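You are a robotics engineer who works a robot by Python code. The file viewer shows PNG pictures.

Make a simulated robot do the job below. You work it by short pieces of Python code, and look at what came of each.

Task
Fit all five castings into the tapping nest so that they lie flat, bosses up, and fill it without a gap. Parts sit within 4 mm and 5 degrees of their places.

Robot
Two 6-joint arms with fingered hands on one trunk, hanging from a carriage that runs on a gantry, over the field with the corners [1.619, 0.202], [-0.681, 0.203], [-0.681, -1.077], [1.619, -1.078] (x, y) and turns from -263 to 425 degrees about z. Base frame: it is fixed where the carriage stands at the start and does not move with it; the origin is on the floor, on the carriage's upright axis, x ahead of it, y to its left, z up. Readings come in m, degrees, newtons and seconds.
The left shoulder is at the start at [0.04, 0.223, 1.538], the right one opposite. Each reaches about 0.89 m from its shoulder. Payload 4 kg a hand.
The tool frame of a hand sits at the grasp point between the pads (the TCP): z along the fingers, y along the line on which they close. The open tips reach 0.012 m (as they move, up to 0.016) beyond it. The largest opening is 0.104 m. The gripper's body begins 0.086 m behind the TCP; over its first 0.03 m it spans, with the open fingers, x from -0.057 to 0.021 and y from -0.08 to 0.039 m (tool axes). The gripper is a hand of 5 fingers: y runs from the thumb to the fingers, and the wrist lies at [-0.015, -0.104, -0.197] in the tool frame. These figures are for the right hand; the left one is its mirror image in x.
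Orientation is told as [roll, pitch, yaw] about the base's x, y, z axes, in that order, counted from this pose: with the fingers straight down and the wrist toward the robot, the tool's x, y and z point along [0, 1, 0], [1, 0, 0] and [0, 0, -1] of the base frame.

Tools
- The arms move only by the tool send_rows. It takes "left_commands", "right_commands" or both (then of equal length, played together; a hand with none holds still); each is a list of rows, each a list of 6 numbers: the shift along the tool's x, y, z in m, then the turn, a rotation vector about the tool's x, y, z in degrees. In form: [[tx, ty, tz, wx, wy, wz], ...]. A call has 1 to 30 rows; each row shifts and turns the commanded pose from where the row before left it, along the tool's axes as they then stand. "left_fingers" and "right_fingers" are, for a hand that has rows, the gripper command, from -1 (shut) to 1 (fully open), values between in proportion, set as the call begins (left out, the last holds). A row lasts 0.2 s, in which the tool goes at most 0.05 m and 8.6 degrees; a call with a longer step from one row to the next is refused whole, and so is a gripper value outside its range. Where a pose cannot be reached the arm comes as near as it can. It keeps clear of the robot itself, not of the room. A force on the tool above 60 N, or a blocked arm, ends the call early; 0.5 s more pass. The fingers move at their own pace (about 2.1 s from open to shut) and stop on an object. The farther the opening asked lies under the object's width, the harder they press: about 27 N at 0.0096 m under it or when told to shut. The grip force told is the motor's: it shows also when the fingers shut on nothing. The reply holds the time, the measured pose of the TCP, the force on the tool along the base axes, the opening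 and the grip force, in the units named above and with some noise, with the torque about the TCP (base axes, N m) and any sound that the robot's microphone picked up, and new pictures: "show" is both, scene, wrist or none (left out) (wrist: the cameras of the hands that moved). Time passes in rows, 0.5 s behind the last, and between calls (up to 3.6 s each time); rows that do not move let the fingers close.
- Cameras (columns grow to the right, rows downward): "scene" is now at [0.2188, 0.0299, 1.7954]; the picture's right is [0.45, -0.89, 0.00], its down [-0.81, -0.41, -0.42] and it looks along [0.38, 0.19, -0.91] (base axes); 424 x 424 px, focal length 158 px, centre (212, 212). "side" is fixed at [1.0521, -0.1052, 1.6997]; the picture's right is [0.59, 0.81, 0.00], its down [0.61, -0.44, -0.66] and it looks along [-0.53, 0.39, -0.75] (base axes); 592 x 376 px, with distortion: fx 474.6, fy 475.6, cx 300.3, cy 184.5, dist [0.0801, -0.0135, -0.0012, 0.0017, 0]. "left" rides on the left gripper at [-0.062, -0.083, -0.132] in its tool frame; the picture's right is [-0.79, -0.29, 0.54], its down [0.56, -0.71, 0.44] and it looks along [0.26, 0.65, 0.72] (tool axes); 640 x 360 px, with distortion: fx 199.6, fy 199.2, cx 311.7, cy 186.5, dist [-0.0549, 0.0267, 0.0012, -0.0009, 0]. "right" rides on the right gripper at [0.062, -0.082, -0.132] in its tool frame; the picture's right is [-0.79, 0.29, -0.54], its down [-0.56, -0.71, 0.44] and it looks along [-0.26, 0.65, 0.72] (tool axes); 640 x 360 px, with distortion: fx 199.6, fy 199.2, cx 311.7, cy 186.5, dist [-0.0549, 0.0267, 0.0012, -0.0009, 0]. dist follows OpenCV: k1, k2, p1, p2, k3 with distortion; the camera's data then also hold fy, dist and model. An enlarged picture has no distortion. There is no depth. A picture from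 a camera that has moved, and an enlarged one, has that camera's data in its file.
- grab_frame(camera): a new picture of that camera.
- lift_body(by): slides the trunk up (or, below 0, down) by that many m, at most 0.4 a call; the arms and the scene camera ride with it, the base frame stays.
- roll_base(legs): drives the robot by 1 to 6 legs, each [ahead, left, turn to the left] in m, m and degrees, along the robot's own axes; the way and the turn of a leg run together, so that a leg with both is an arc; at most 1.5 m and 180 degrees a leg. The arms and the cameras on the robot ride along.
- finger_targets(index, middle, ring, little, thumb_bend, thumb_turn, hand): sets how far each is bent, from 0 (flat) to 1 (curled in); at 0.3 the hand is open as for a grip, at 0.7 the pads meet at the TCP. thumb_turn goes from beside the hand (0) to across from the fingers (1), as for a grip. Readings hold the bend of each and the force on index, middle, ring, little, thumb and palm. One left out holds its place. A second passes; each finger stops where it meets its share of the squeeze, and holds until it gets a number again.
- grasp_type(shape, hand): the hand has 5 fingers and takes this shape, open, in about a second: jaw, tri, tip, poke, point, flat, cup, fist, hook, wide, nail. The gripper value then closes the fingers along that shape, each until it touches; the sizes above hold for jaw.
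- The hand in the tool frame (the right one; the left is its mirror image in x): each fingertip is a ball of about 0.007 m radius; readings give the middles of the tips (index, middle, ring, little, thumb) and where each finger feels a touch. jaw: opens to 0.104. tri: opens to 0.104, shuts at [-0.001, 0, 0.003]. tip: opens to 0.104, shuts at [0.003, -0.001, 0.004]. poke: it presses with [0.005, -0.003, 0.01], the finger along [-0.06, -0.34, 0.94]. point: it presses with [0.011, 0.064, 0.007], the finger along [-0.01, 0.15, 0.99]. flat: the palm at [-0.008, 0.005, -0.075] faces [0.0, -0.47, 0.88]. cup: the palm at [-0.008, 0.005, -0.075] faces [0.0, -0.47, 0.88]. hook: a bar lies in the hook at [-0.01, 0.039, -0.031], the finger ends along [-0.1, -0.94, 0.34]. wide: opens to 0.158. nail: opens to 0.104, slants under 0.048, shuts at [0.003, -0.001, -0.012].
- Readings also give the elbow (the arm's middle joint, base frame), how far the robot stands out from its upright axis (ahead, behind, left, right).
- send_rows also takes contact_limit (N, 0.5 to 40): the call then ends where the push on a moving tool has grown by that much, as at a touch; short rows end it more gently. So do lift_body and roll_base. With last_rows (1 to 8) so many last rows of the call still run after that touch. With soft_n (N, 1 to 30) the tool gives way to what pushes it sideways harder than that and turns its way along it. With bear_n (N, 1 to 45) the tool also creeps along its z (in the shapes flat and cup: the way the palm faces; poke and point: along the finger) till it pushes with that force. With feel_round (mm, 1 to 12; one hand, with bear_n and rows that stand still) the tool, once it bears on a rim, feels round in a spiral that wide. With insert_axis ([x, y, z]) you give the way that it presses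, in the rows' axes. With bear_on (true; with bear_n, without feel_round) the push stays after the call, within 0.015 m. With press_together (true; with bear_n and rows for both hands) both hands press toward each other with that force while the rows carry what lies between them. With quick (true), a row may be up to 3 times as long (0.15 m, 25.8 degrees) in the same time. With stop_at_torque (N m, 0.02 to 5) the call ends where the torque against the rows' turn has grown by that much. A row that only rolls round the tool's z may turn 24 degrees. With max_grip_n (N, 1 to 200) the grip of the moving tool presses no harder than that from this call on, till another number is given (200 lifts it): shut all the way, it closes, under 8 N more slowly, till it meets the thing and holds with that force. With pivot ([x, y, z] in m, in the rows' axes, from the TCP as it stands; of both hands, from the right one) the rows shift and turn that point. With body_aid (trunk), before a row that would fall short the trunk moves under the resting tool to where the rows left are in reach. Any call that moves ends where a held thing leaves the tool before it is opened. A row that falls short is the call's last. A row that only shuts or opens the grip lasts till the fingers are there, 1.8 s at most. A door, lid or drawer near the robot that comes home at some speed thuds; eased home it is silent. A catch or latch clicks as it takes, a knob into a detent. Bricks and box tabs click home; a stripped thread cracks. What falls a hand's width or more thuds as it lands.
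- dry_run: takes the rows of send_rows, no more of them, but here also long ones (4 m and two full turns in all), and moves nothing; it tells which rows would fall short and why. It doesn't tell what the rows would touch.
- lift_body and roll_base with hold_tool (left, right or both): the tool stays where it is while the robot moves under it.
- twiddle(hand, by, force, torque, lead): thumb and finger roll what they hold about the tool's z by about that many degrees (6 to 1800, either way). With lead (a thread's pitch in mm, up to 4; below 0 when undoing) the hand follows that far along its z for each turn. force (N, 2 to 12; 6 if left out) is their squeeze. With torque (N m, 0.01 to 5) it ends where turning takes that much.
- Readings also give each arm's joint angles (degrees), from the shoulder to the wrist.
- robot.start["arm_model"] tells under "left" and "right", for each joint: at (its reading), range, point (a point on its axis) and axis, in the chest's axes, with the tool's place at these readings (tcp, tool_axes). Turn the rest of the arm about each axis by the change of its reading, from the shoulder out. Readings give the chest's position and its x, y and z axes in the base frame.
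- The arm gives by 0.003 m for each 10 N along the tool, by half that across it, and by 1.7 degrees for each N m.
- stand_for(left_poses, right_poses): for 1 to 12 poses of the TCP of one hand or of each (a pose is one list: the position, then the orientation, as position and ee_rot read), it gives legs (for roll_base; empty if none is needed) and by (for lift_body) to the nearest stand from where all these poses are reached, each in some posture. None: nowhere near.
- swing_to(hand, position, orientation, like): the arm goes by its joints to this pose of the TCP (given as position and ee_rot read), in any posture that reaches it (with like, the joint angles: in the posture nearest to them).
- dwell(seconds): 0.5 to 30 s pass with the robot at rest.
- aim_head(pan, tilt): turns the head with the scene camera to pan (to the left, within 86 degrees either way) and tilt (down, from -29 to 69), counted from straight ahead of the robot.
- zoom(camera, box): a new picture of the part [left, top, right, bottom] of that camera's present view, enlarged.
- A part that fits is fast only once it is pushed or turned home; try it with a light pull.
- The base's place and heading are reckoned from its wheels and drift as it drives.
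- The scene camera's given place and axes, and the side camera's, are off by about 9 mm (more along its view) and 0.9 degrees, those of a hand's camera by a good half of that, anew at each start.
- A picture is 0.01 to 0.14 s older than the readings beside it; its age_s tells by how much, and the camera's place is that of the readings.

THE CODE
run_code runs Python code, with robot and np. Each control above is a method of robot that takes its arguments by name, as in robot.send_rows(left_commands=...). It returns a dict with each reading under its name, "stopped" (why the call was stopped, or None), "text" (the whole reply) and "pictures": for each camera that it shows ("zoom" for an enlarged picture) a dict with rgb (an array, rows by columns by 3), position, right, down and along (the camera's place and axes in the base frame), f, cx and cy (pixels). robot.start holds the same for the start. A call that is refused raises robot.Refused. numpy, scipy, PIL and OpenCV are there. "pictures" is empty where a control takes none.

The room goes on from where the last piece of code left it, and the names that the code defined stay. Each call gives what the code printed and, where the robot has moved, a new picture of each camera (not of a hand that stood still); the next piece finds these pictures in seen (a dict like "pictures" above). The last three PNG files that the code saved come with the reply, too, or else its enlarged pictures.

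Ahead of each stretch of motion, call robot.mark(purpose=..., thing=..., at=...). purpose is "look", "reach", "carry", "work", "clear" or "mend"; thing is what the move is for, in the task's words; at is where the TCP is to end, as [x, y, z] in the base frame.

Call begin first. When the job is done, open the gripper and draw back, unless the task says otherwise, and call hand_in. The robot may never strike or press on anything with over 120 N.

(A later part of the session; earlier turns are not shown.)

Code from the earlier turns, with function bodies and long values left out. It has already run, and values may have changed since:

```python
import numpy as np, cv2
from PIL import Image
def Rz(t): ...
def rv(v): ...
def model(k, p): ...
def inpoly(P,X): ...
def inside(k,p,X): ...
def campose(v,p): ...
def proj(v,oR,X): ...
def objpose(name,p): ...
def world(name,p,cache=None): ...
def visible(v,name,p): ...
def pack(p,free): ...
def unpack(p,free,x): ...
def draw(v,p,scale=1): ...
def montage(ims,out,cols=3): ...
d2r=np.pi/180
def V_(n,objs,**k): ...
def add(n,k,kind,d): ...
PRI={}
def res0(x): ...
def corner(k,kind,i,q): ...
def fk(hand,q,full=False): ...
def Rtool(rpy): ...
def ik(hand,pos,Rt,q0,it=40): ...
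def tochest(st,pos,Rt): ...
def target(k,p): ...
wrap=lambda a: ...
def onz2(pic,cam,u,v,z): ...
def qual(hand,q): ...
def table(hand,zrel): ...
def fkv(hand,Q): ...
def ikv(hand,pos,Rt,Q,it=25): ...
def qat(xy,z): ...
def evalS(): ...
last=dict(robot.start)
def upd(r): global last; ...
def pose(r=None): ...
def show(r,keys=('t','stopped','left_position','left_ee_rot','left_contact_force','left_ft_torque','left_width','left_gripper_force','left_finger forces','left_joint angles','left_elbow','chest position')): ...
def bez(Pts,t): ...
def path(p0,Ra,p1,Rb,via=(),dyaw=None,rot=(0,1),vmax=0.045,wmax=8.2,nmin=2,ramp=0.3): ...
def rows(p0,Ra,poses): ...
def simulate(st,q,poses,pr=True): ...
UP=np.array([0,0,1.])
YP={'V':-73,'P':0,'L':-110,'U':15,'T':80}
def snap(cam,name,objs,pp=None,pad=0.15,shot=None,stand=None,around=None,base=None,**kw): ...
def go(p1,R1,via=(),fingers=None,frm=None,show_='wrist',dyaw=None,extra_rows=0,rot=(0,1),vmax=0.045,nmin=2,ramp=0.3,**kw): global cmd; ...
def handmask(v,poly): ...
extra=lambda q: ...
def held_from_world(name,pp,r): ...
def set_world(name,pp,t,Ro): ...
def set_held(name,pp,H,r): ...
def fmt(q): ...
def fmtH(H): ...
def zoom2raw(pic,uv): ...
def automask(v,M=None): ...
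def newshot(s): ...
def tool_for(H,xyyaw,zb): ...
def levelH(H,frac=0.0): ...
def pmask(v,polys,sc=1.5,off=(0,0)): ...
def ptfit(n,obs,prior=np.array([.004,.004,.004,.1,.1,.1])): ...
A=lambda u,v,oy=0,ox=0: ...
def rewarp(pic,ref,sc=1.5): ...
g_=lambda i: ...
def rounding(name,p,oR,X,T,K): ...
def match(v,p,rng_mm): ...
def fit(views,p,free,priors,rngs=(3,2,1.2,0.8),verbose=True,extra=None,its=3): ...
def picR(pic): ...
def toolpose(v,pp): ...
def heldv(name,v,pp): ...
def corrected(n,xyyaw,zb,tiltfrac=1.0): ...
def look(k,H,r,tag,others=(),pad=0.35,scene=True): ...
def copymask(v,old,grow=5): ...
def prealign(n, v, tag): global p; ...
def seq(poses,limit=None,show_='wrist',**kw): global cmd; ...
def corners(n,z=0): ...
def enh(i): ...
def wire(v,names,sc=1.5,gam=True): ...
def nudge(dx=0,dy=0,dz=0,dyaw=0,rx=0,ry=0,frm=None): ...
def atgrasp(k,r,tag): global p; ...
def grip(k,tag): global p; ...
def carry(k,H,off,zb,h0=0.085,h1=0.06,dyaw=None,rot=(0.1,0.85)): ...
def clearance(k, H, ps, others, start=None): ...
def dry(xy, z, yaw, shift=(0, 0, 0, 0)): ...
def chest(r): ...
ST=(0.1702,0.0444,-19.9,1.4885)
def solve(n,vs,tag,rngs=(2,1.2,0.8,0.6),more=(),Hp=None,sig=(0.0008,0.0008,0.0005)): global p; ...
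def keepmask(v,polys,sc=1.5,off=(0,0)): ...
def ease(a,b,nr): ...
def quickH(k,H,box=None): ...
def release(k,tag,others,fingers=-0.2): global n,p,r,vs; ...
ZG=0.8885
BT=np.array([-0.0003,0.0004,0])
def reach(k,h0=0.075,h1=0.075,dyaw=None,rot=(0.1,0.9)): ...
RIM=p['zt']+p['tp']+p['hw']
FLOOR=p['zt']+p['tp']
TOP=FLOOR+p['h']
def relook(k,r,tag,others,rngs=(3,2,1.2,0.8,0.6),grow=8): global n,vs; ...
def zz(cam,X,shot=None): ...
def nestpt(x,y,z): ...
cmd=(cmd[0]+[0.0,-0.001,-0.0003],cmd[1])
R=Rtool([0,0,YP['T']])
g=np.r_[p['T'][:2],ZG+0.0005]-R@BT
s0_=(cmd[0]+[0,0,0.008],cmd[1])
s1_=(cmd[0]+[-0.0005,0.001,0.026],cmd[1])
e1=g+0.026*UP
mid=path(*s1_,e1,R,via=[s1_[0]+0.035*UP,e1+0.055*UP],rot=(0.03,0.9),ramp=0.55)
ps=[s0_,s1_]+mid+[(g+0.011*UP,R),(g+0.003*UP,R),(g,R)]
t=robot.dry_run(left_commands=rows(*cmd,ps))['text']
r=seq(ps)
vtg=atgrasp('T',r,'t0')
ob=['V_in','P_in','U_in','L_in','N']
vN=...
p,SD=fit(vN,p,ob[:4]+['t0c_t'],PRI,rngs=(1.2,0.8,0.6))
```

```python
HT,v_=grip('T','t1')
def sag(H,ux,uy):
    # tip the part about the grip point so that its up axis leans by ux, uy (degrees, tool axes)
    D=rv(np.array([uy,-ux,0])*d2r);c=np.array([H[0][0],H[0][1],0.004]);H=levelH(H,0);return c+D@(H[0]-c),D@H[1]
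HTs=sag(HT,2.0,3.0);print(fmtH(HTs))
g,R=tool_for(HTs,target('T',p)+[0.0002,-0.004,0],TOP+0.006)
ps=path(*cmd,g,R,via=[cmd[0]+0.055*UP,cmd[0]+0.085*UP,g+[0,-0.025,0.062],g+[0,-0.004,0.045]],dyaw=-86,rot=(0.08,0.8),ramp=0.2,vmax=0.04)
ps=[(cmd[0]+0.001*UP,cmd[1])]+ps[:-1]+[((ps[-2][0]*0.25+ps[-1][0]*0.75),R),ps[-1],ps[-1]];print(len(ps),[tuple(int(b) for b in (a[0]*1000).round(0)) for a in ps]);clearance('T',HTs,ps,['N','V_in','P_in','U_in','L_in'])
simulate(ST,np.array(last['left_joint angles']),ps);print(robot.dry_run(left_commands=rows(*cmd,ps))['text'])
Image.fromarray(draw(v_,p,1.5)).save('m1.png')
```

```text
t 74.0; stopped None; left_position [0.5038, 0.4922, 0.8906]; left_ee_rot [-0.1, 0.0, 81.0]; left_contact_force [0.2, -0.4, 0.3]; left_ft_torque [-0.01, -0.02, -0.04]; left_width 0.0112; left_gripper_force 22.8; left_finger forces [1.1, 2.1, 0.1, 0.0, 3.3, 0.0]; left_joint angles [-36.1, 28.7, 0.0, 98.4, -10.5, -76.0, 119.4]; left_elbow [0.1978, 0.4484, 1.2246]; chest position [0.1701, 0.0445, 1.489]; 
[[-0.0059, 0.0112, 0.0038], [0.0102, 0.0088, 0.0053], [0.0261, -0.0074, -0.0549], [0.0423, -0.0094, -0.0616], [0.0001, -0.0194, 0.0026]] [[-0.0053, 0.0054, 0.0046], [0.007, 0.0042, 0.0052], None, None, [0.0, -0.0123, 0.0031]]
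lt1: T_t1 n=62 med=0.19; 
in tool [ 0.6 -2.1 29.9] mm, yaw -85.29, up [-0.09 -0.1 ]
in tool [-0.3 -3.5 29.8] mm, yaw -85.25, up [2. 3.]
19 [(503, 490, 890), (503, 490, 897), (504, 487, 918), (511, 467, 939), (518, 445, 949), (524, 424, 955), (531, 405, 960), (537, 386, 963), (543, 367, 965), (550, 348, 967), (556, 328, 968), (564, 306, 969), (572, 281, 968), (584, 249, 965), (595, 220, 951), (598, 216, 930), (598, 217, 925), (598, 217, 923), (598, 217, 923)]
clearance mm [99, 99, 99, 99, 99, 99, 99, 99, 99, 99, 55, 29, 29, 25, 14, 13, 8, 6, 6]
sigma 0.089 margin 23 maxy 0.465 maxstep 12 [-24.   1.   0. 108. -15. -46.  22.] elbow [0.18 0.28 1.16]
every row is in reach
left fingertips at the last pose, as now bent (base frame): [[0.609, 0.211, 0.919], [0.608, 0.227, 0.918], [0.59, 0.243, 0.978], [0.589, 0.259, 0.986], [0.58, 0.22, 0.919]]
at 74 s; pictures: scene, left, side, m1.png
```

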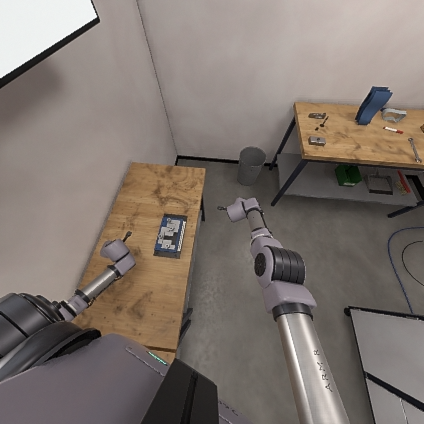

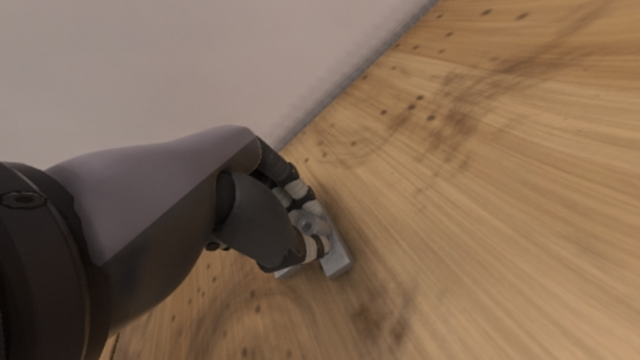

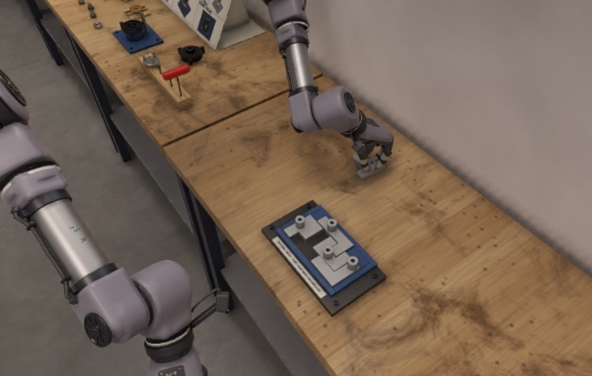

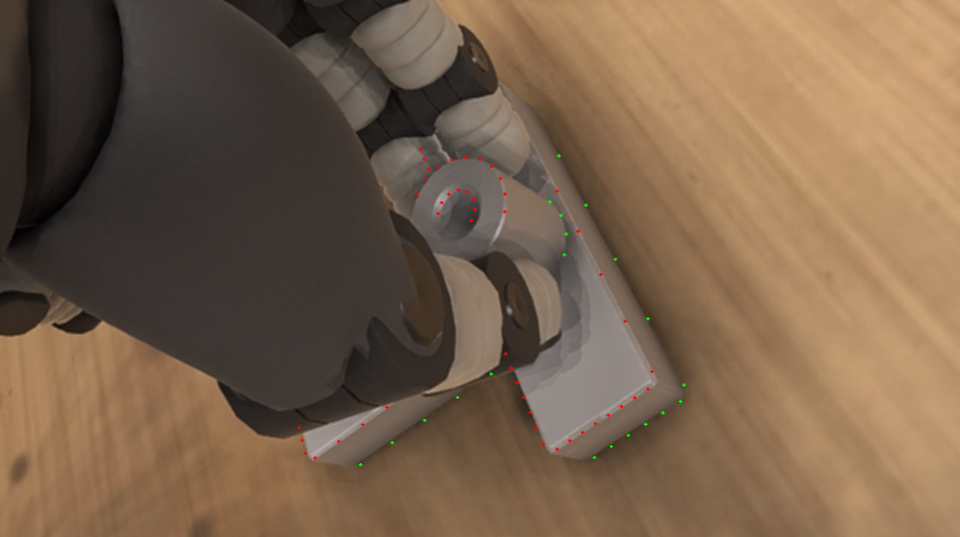

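```python
r=upd(robot.dwell(seconds=0.5));show(r)
assert r['left_finger forces'][4]>15
HT,v_=quickH('T',HT);print(fmtH(HT))
HTs=sag(HT,2.0,3.0)
g,R=tool_for(HTs,target('T',p)+[0.0002,-0.004,0],TOP+0.006)
ps=path(*cmd,g,R,via=[cmd[0]+0.055*UP,cmd[0]+0.085*UP,g+[0,-0.025,0.062],g+[0,-0.004,0.045]],dyaw=-86,rot=(0.08,0.8),ramp=0.2,vmax=0.04)
ps=ps[:-1]+[((ps[-2][0]*0.25+ps[-1][0]*0.75),R),ps[-1],ps[-1]]
t=robot.dry_run(left_commands=rows(*cmd,ps))['text'];assert t.startswith('every'),t
robot.mark(purpose='carry',thing='T-shaped casting',at=[float(a) for a in (*target('T',p)[:2],FLOOR+0.03)])
r=seq(ps)
OTH=['V_in','P_in','U_in','L_in']
n,vs=look('T',HTs,r,'t2',others=OTH,pad=0.25)
prealign(n,vs[:2],'t2')
montage([draw(v,p,1.5) for v in vs],'m1.png',2)
```

```text
t 74.5; stopped None; left_position [0.5039, 0.4917, 0.8902]; left_ee_rot [-0.2, 0.0, 81.0]; left_contact_force [0.0, 0.2, 0.2]; left_ft_torque [0.03, -0.06, -0.04]; left_width 0.0091; left_gripper_force 24.4; left_finger forces [13.4, 9.4, 0.1, 0.0, 21.5, 0.0]; left_joint angles [-36.0, 28.6, 0.0, 98.4, -10.6, -75.9, 119.4]; left_elbow [0.1953, 0.4479, 1.2262]; chest position [0.1701, 0.0443, 1.489]; 
in tool [ 0.5 -0.9 29.7] mm, yaw -83.89, up [-0.41  0.05]
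t 78.3; stopped None; left_position [0.5977, 0.2182, 0.9225]; left_ee_rot [2.2, -2.8, -6.1]; left_contact_force [1.0, 0.0, -1.2]; left_ft_torque [0.0, -0.01, -0.03]; left_width 0.0074; left_gripper_force 26.3; left_finger forces [15.5, 10.1, 0.0, 0.1, 24.1, 0.1]; left_joint angles [-24.5, 1.2, 0.0, 108.3, -13.8, -46.2, 20.2]; left_elbow [0.1788, 0.2874, 1.1615]; chest position [0.17, 0.0443, 1.489]; 
  meas-cmd mm [1.2 0.9 0.1]
at 78 s; pictures: scene, left, side, m1.png
```

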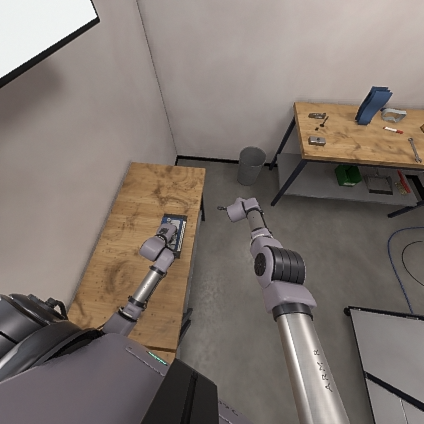

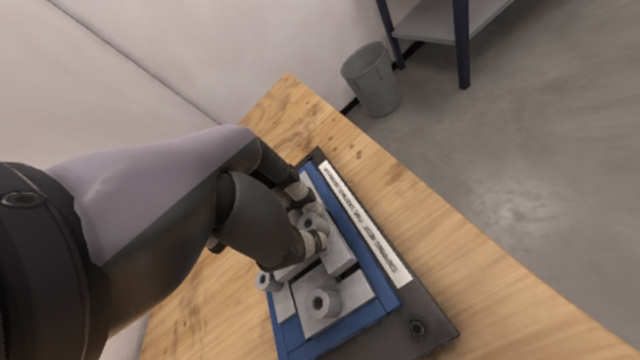

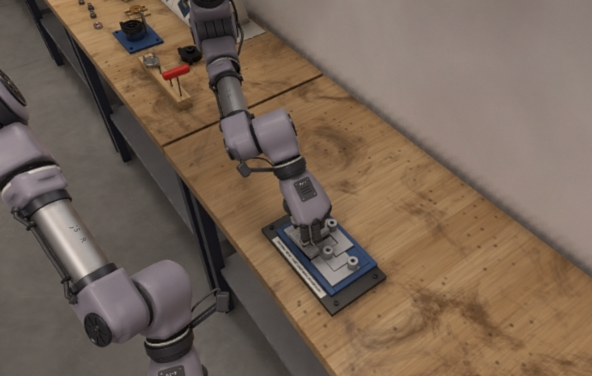

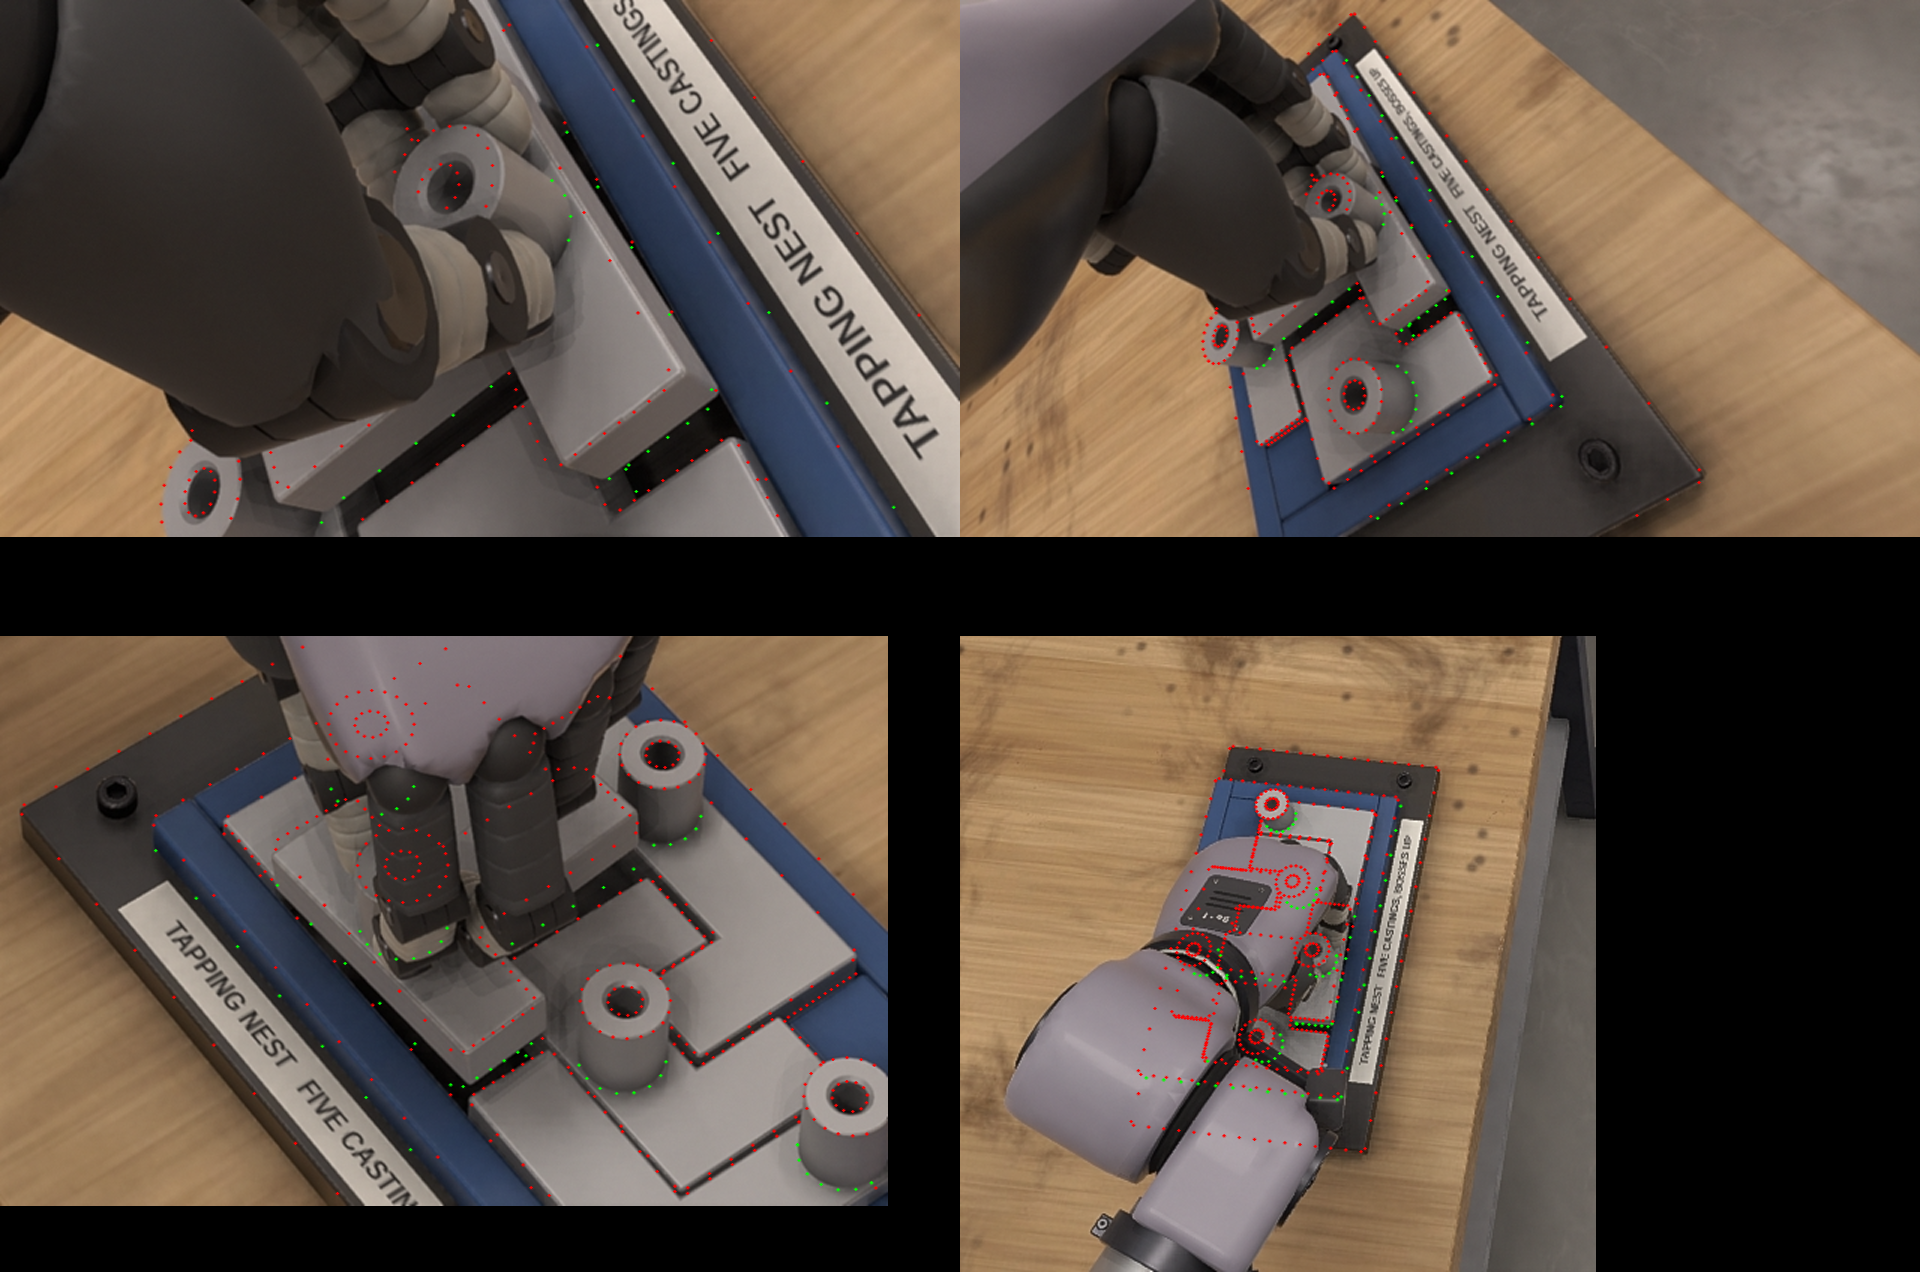

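```python
pmask(vs[2],[[(220,636),(665,636),(645,705),(612,730),(600,800),(565,818),(580,915),(520,960),(480,972),(455,960),(405,982),(372,950),(368,890),(335,875),(318,815),(270,700),(230,665)]],off=(0,636))
keepmask(vs[3],[[(1200,730),(1460,750),(1380,1100),(1350,1068),(1290,1040),(1290,1022),(1320,1000),(1335,940),(1358,900),(1340,850),(1290,836),(1200,835)]],off=(960,636))
ptfit(n,[(vs[0],'top',3,A(683,371)),(vs[0],'top',2,A(560,462)),(vs[0],'top',0,A(277,497)),(vs[0],'boss',0,A(448,184)),
 (vs[2],'top',4,A(466,1052,636)),(vs[2],'top',5,A(545,1000,636)),(vs[2],'top',3,A(273,857,636)),(vs[2],'top',7,A(637,815,636))],prior=np.array([.002,.002,.002,.1,.1,.1]))
solve(n,vs,'t2',rngs=(1.5,1.2,0.8,0.6),more=['t2c_t'],Hp=HTs,sig=(0.0015,0.0015,0.0006));print(corners(n))
montage([wire(v,[n,'N','U_in','P_in']) for v in (vs[0],vs[2])],'m1.png',2)
```

```text
ptfit xyz [598.7 219.5 893. ] mm yaw -87.68 tilt [ 3.1  -2.29] rms 0.85
lt2_a: T_t2 n=64 med=0.18; N n=23 med=0.13; V_in n=1 med=0.09; P_in n=24 med=0.07; L_in n=16 med=0.26; 
lt2_b: T_t2 n=68 med=0.17; N n=101 med=0.26; V_in n=7 med=0.18; P_in n=77 med=0.15; L_in n=46 med=0.23; 
st2: T_t2 n=49 med=0.24; N n=59 med=0.17; V_in n=56 med=0.13; P_in n=11 med=0.14; U_in n=83 med=0.13; L_in n=60 med=0.17; 
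ct2: T_t2 n=27 med=0.17; N n=85 med=0.11; V_in n=66 med=0.19; P_in n=14 med=0.09; U_in n=10 med=0.29; 
T_t2 xyz [597.8 219.9 892.9] mm yaw -86.87 tilt [ 3.88 -1.  ] | sd xyz [0.1 0.1 0.2] mm yaw 0.21 tilt [0.24 0.43]
shot [ 0.17  0.57 -0.05] [ 0.07 -0.02  0.04]
off target mm [ 2.14 -2.11] yaw 3.07
in tool [ 0.8 -1.7 30.2] mm, yaw -80.95, up [-1.75  2.19] | tool by camera - cmd [1.3 0.7 0.7] [0.24 0.2  0.03]
[[47.5 68.8 24.1]
 [50.1 20.8 20.9]
 [26.1 19.5 20.4]
 [27.4 -3.5 18.8]
 [98.5  0.3 20.3]
 [97.2 23.3 21.9]
 [73.2 22.  21.4]
 [70.6 70.  24.6]]
at 78 s; pictures: m1.png
```

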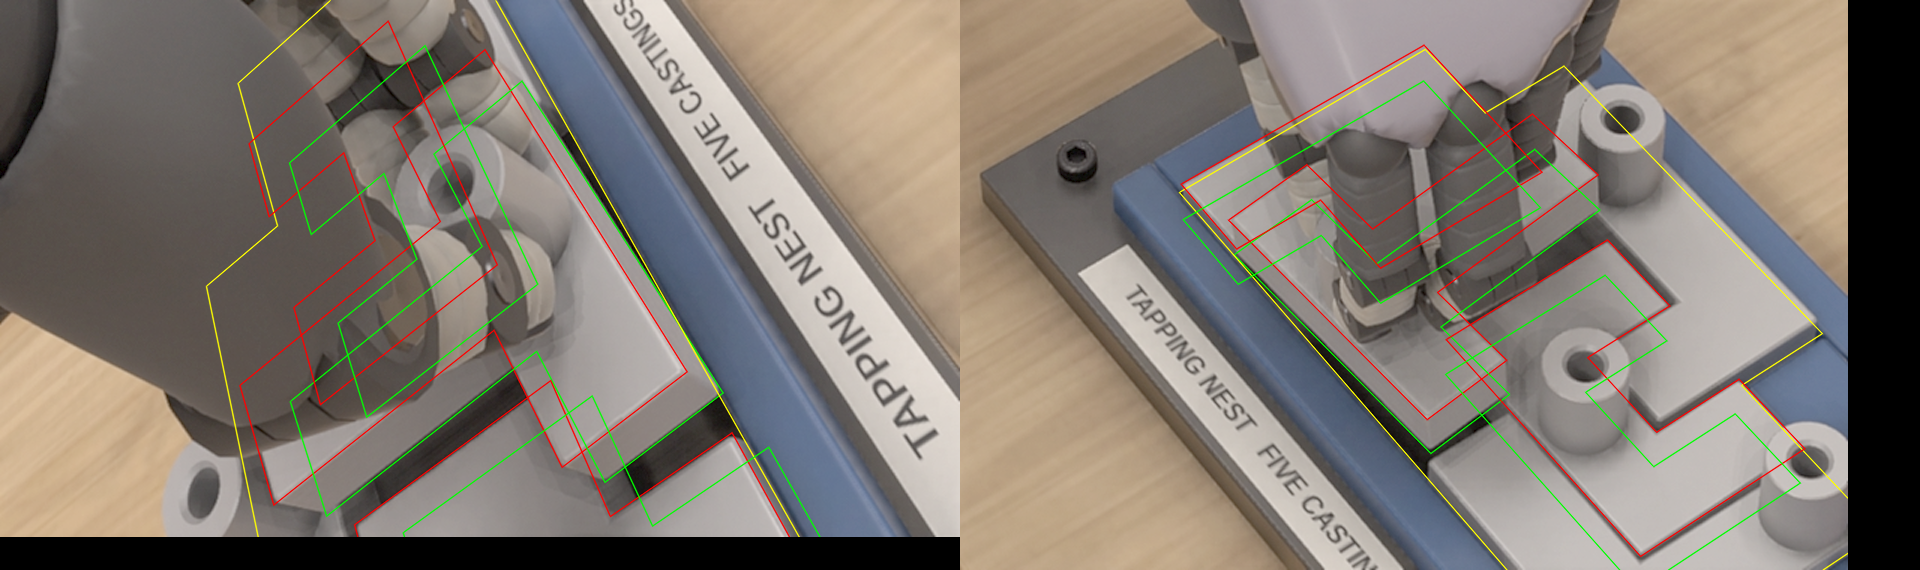

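```python
def corrected2(n,xyyaw,zb,tilt):
    t,Ro=objpose(n,p);Rp=rv(np.r_[np.array(tilt)*d2r,0])@Rz(xyyaw[2]);D=Rp@Ro.T
    return np.array([xyyaw[0],xyyaw[1],zb])+D@(cmd[0]-t),D@cmd[1]
tg=target('T',p)
a_=corrected2(n,tg+[0.0002,-0.0016,0.8*d2r],TOP+0.0017,(2.5,0))
r=seq(ease(cmd,a_,3)+[a_])
relook('T',r,'t3',OTH,grow=4)
```

```text
t 79.5; stopped None; left_position [0.5955, 0.2194, 0.9184]; left_ee_rot [0.5, -2.1, -8.4]; left_contact_force [0.1, 0.3, -1.9]; left_ft_torque [-0.04, 0.0, -0.02]; left_width 0.0074; left_gripper_force 26.6; left_finger forces [16.2, 9.7, 0.0, 0.1, 24.6, 0.0]; left_joint angles [-24.8, 3.5, 0.0, 108.5, -8.4, -45.9, 17.7]; left_elbow [0.1802, 0.2987, 1.1633]; chest position [0.17, 0.0443, 1.489]; 
  meas-cmd mm [0.5 0.9 0.4]
lt3_a: T_t3 n=70 med=0.22; N n=27 med=0.45; V_in n=1 med=0.69; P_in n=33 med=0.49; U_in n=2 med=0.30; L_in n=29 med=0.36; 
lt3_b: T_t3 n=69 med=0.22; N n=105 med=0.57; V_in n=2 med=0.79; P_in n=78 med=0.36; U_in n=2 med=0.25; L_in n=47 med=0.36; 
st3: T_t3 n=46 med=0.26; N n=64 med=0.20; V_in n=58 med=0.15; P_in n=10 med=0.10; U_in n=86 med=0.10; L_in n=63 med=0.20; 
ct3: T_t3 n=24 med=0.32; N n=83 med=0.17; V_in n=60 med=0.17; P_in n=11 med=0.27; U_in n=1 med=0.36; 
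T_t3 xyz [595.1 220.3 888.2] mm yaw -89.28 tilt [ 2.35 -0.09] | sd xyz [0.1 0.1 0.2] mm yaw 0.19 tilt [0.23 0.39]
shot [ 0.42 -0.65  0.21] [ 0.01 -0.01 -0.01]
off target mm [-0.58 -1.7 ] yaw 0.66
in tool [ 0.9 -1.5 30.5] mm, yaw -80.97, up [-1.76  2.3 ] | tool by camera - cmd [0.3 0.5 0.7] [ 0.06 -0.   -0.12]
lt3_a: T_t3 n=65 med=0.14; N n=25 med=0.18; V_in n=1 med=0.25; P_in n=31 med=0.09; U_in n=1 med=0.21; L_in n=23 med=0.24; 
lt3_b: T_t3 n=68 med=0.15; N n=98 med=0.28; V_in n=2 med=0.74; P_in n=76 med=0.17; U_in n=1 med=0.34; L_in n=47 med=0.20; 
st3: T_t3 n=44 med=0.11; N n=57 med=0.14; V_in n=54 med=0.11; P_in n=10 med=0.15; U_in n=81 med=0.10; L_in n=57 med=0.15; 
ct3: T_t3 n=22 med=0.17; N n=83 med=0.17; V_in n=60 med=0.19; P_in n=11 med=0.19; U_in n=1 med=0.39; 
T_t3 xyz [595.1 220.5 888.1] mm yaw -89.47 tilt [ 2.23 -0.01] | sd xyz [0.2 0.1 0.2] mm yaw 0.21 tilt [0.25 0.41]
shot [ 0.61 -0.21 -0.2 ] [-0.02 -0.05 -0.04]
off target mm [-0.5  -1.58] yaw 0.48
in tool [ 0.7 -1.7 30.2] mm, yaw -81.12, up [-1.66  2.41] | tool by camera - cmd [0.6 0.8 0.4] [ 0.04 -0.04 -0.15]
[[47.6 70.  17.9]
 [48.  21.9 16.1]
 [23.9 21.7 16.1]
 [24.1 -1.4 15.2]
 [95.4 -0.8 15.2]
 [95.2 22.3 16.1]
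 [71.1 22.1 16.1]
 [70.7 70.2 18. ]]
V_in [ 0.46 -0.49 -0.63] [[167.8, -0.1], [168.5, 71.1], [145.4, 71.3], [144.9, 23.2], [96.8, 23.7], [96.5, 0.6]]
P_in [ 0.13 -0.66 -0.57] [[0.3, -0.1], [23.4, -0.3], [23.6, 23.8], [47.7, 23.5], [48.1, 70.7], [1.0, 71.2]]
U_in [-0.01 -0.47  0.04] [[72.7, 24.0], [143.9, 24.1], [143.9, 71.3], [120.8, 71.2], [120.8, 47.2], [95.8, 47.2], [95.7, 71.2], [72.6, 71.2]]
L_in [-0.77  0.7   0.17] [[119.0, 96.6], [23.7, 96.4], [23.8, 73.3], [96.0, 73.5], [96.1, 49.4], [119.2, 49.5]]
at 80 s; pictures: scene, left, side, m1.png
```

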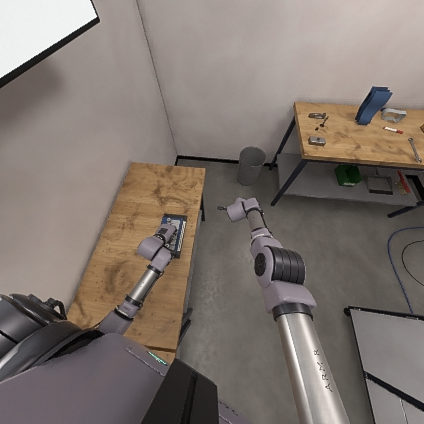

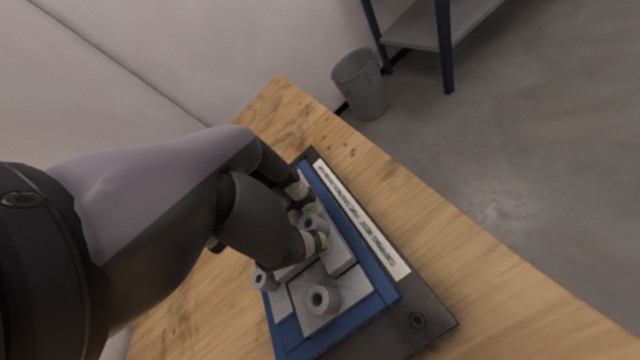

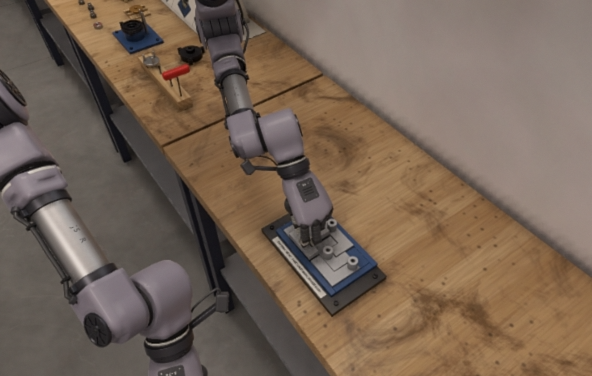

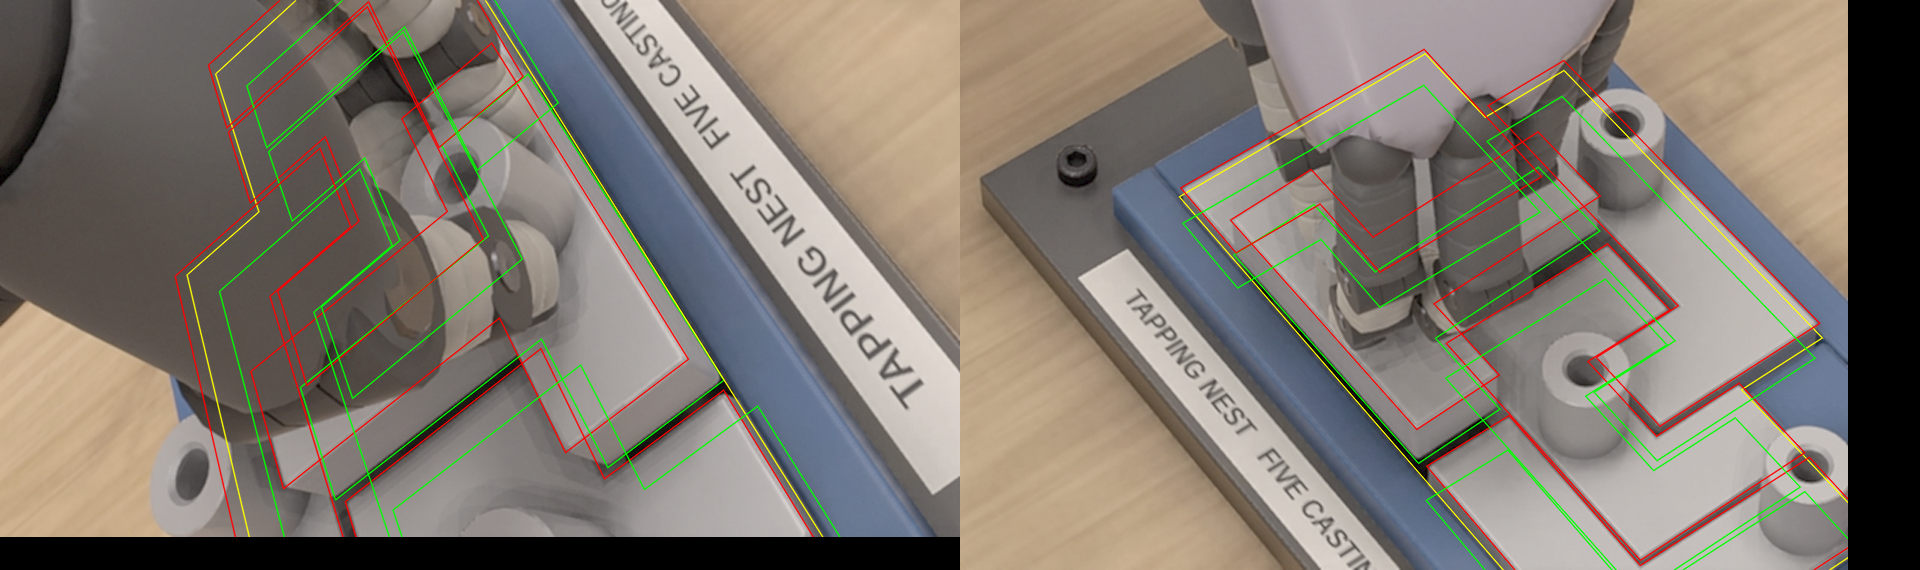

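```python
ps=[corrected2(n,tg+[0.0003,-0.0014,-0.15*d2r],TOP+0.0011,(2.2,0)),corrected2(n,tg+[0.0003,-0.0012,-0.15*d2r],RIM+0.0024,(1.4,0)),
    corrected2(n,tg+[0.0003,-0.0004,-0.15*d2r],RIM+0.0016,(0.6,0)),corrected2(n,tg+[0.0003,0.0001,-0.15*d2r],RIM+0.0012,(0.4,0))]
r=seq(ps)
relook('T',r,'t4',OTH,grow=2)
```

```text
t 80.7; stopped None; left_position [0.5956, 0.2223, 0.9134]; left_ee_rot [-1.2, -2.6, -8.7]; left_contact_force [-0.6, 1.3, -1.4]; left_ft_torque [-0.01, 0.05, -0.03]; left_width 0.0075; left_gripper_force 26.7; left_finger forces [16.9, 9.4, 0.1, 0.1, 24.9, 0.0]; left_joint angles [-25.3, 5.2, 0.0, 107.7, -5.6, -43.9, 18.1]; left_elbow [0.1812, 0.3108, 1.1669]; chest position [0.17, 0.0444, 1.489]; 
  meas-cmd mm [-0.2  1.1 -0.5]
lt4_a: T_t4 n=65 med=0.26; N n=27 med=0.94; V_in n=2 med=0.73; P_in n=31 med=0.17; L_in n=32 med=0.26; 
lt4_b: T_t4 n=64 med=0.26; N n=110 med=0.36; V_in n=2 med=0.69; P_in n=76 med=0.17; U_in n=1 med=0.46; L_in n=47 med=0.23; 
st4: T_t4 n=37 med=0.14; N n=70 med=0.25; V_in n=69 med=0.20; P_in n=10 med=0.10; U_in n=84 med=0.20; L_in n=58 med=0.20; 
ct4: T_t4 n=12 med=0.19; N n=78 med=0.21; V_in n=49 med=0.13; P_in n=8 med=0.29; 
T_t4 xyz [595.8 222.  882.9] mm yaw -89.93 tilt [0.43 0.27] | sd xyz [0.2 0.1 0.2] mm yaw 0.23 tilt [0.23 0.48]
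shot [ 0.24 -0.43 -0.26] [-0.01 -0.02  0.04]
off target mm [ 0.21 -0.06] yaw 0.01
in tool [ 0.7 -2.  30.6] mm, yaw -81.29, up [-1.63  2.83] | tool by camera - cmd [ 0.7  0.6 -0.3] [ 0.03 -0.2   0.18]
lt4_a: T_t4 n=59 med=0.16; N n=27 med=0.13; V_in n=1 med=0.02; P_in n=30 med=0.11; L_in n=26 med=0.25; 
lt4_b: T_t4 n=63 med=0.28; N n=97 med=0.29; V_in n=4 med=0.29; P_in n=74 med=0.12; U_in n=1 med=0.75; L_in n=47 med=0.22; 
st4: T_t4 n=36 med=0.08; N n=64 med=0.14; V_in n=65 med=0.09; P_in n=10 med=0.12; U_in n=80 med=0.11; L_in n=54 med=0.18; 
ct4: T_t4 n=12 med=0.28; N n=78 med=0.18; V_in n=49 med=0.19; P_in n=8 med=0.27; 
T_t4 xyz [596.  222.  883.1] mm yaw -90.11 tilt [ 0.34 -0.18] | sd xyz [0.2 0.1 0.2] mm yaw 0.26 tilt [0.26 0.51]
shot [ 0.16 -0.28 -0.24] [-0.01 -0.   -0.05]
off target mm [ 0.41 -0.09] yaw -0.17
in tool [ 0.8 -1.7 30.5] mm, yaw -81.37, up [-1.62  2.36] | tool by camera - cmd [ 0.6  0.6 -0.3] [ 0.03 -0.19  0.09]
[[49.2 71.6 10.9]
 [49.  23.5 10.6]
 [25.  23.6 10.5]
 [24.9  0.5 10.3]
 [96.1  0.3 10.6]
 [96.2 23.4 10.7]
 [72.1 23.5 10.6]
 [72.3 71.6 10.9]]
V_in [ 0.54 -0.46 -0.41] [[168.1, -0.1], [168.6, 71.2], [145.5, 71.3], [145.1, 23.2], [97.0, 23.6], [96.8, 0.5]]
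P_in [ 0.06 -0.7  -0.31] [[0.3, -0.2], [23.4, -0.3], [23.6, 23.8], [47.6, 23.6], [47.9, 70.8], [0.7, 71.1]]
U_in [ 0.08 -0.46 -0.05] [[72.7, 24.1], [144.0, 24.1], [144.0, 71.2], [120.9, 71.2], [120.9, 47.2], [95.9, 47.2], [95.9, 71.3], [72.8, 71.3]]
L_in [-0.65  0.65  0.19] [[119.1, 96.6], [23.9, 96.3], [23.9, 73.2], [96.1, 73.4], [96.2, 49.4], [119.3, 49.5]]
at 81 s; pictures: scene, left, side, m1.png
```

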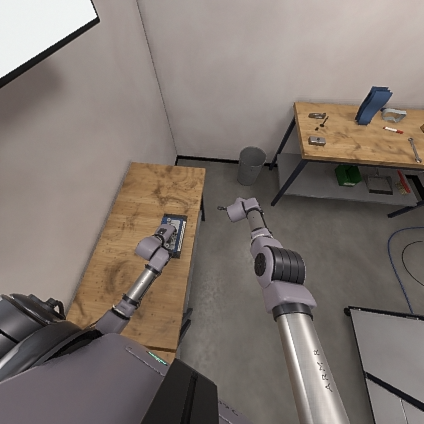

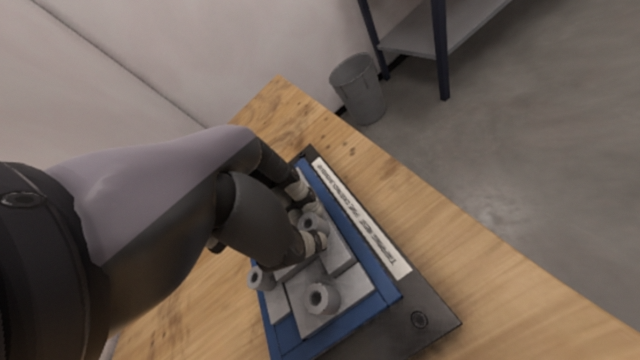

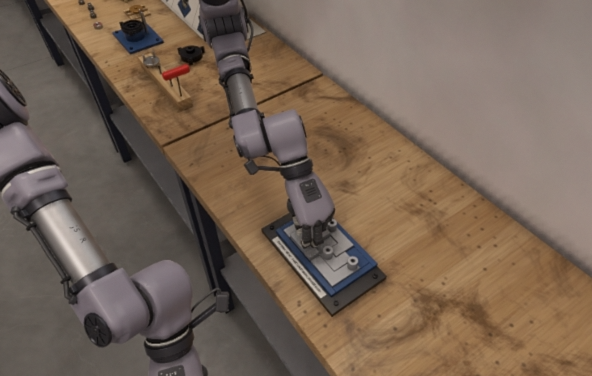

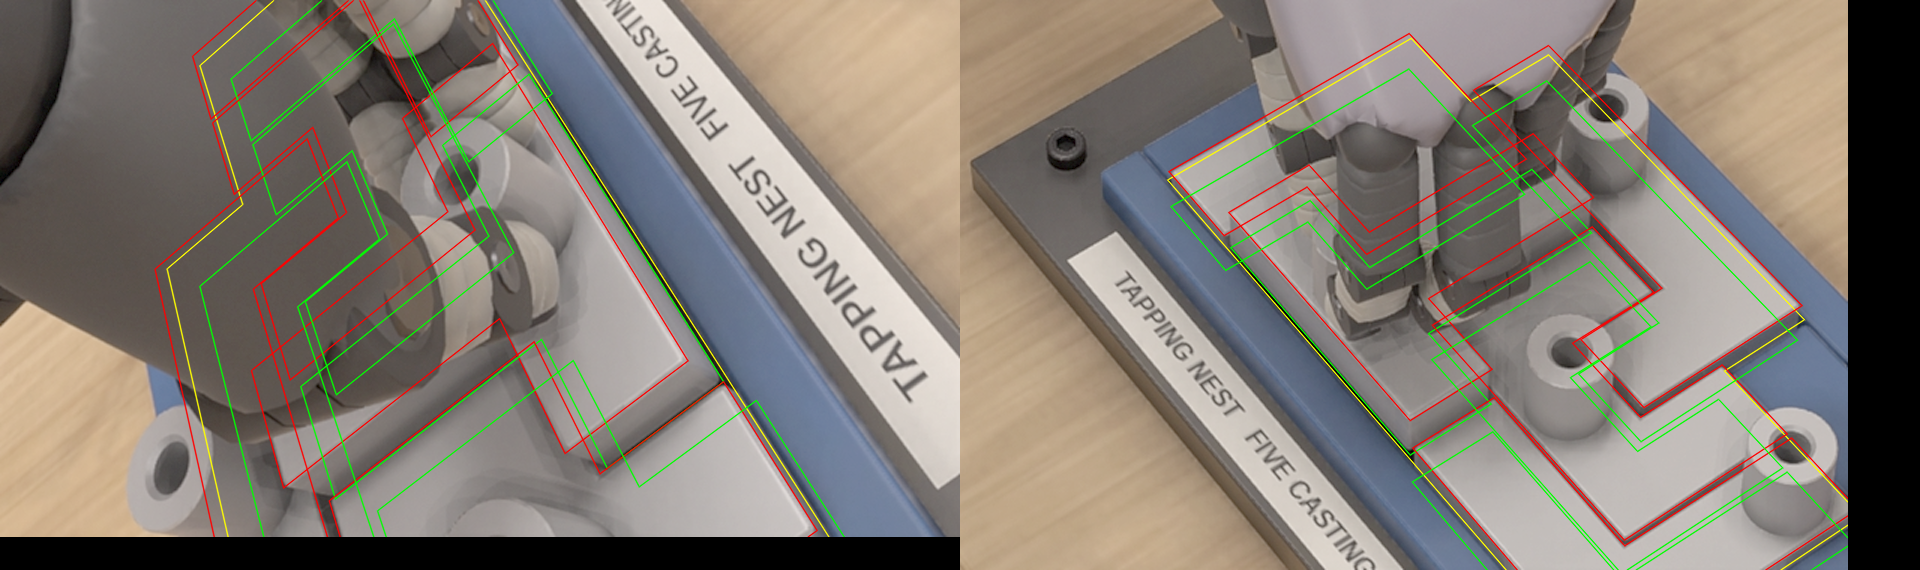

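```python
r=seq([nudge(-0.1,0.1,-2.5),nudge(-0.15,0.1,-6.5,0,-0.1),nudge(-0.15,0.1,-10.5,0,-0.2)],limit=4)
relook('T',r,'t5',OTH,grow=2)
```

```text
t 81.7; stopped None; left_position [0.5967, 0.2225, 0.9027]; left_ee_rot [-1.3, -2.5, -8.7]; left_contact_force [-0.8, 0.4, -0.9]; left_ft_torque [0.02, 0.0, 0.0]; left_width 0.0075; left_gripper_force 26.8; left_finger forces [17.1, 9.2, 0.1, 0.0, 24.8, 0.0]; left_joint angles [-24.9, 5.0, 0.0, 105.7, -5.8, -42.1, 18.2]; left_elbow [0.1834, 0.3072, 1.164]; chest position [0.17, 0.0444, 1.489]; 
  meas-cmd mm [ 1.   1.2 -0.7]
lt5_a: T_t5 n=58 med=0.33; N n=24 med=1.01; P_in n=35 med=0.13; L_in n=37 med=0.30; 
lt5_b: T_t5 n=55 med=0.30; N n=106 med=0.42; P_in n=79 med=0.13; L_in n=53 med=0.20; 
st5: T_t5 n=41 med=0.31; N n=74 med=0.20; V_in n=71 med=0.10; P_in n=14 med=0.10; U_in n=86 med=0.10; L_in n=62 med=0.25; 
ct5: T_t5 n=4 med=0.06; N n=57 med=0.11; V_in n=45 med=0.19; P_in n=4 med=0.25; 
T_t5 xyz [595.2 222.3 872.8] mm yaw -89.24 tilt [0.48 1.78] | sd xyz [0.2 0.1 0.2] mm yaw 0.25 tilt [0.22 0.5 ]
shot [-0.26 -0.11 -0.29] [-0.01  0.05  0.14]
off target mm [-0.46  0.24] yaw 0.71
in tool [ 0.8 -2.5 30.9] mm, yaw -80.64, up [-1.46  4.33] | tool by camera - cmd [0.7 0.7 0.4] [ 0.23 -0.2   0.22]
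lt5_a: T_t5 n=50 med=0.17; N n=24 med=0.15; P_in n=35 med=0.12; L_in n=31 med=0.26; 
lt5_b: T_t5 n=53 med=0.16; N n=92 med=0.24; P_in n=76 med=0.16; L_in n=53 med=0.17; 
st5: T_t5 n=38 med=0.07; N n=66 med=0.14; V_in n=67 med=0.09; P_in n=14 med=0.14; U_in n=82 med=0.09; L_in n=55 med=0.18; 
ct5: T_t5 n=4 med=0.09; N n=57 med=0.10; V_in n=45 med=0.19; P_in n=4 med=0.22; 
T_t5 xyz [595.6 221.9 873.6] mm yaw -89.89 tilt [ 0.32 -0.05] | sd xyz [0.2 0.1 0.2] mm yaw 0.25 tilt [0.25 0.49]
shot [-0.47  0.01 -0.15] [-0.01  0.05  0.02]
off target mm [-0.08 -0.17] yaw 0.06
in tool [ 0.6 -2.  30.3] mm, yaw -81.15, up [-1.58  2.5 ] | tool by camera - cmd [0.6 0.6 0.6] [ 0.22 -0.19  0.1 ]
[[48.5 71.5  1.4]
 [48.5 23.4  1.2]
 [24.5 23.4  1.1]
 [24.5  0.3  1. ]
 [95.7  0.4  1.1]
 [95.7 23.5  1.2]
 [71.6 23.4  1.2]
 [71.6 71.6  1.5]]
V_in [ 0.53 -0.47 -0.45] [[168.0, -0.1], [168.6, 71.1], [145.5, 71.3], [145.1, 23.2], [97.0, 23.6], [96.8, 0.5]]
P_in [ 0.1  -0.69 -0.55] [[0.2, -0.1], [23.3, -0.3], [23.6, 23.7], [47.6, 23.5], [48.1, 70.7], [0.9, 71.1]]
U_in [ 0.08 -0.48 -0.04] [[72.7, 24.1], [144.0, 24.0], [144.0, 71.2], [120.9, 71.2], [120.9, 47.2], [95.9, 47.2], [95.9, 71.2], [72.8, 71.2]]
L_in [-0.64  0.69  0.11] [[119.2, 96.6], [23.9, 96.4], [23.9, 73.3], [96.1, 73.4], [96.2, 49.4], [119.3, 49.4]]
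at 82 s; pictures: scene, left, side, m1.png
```

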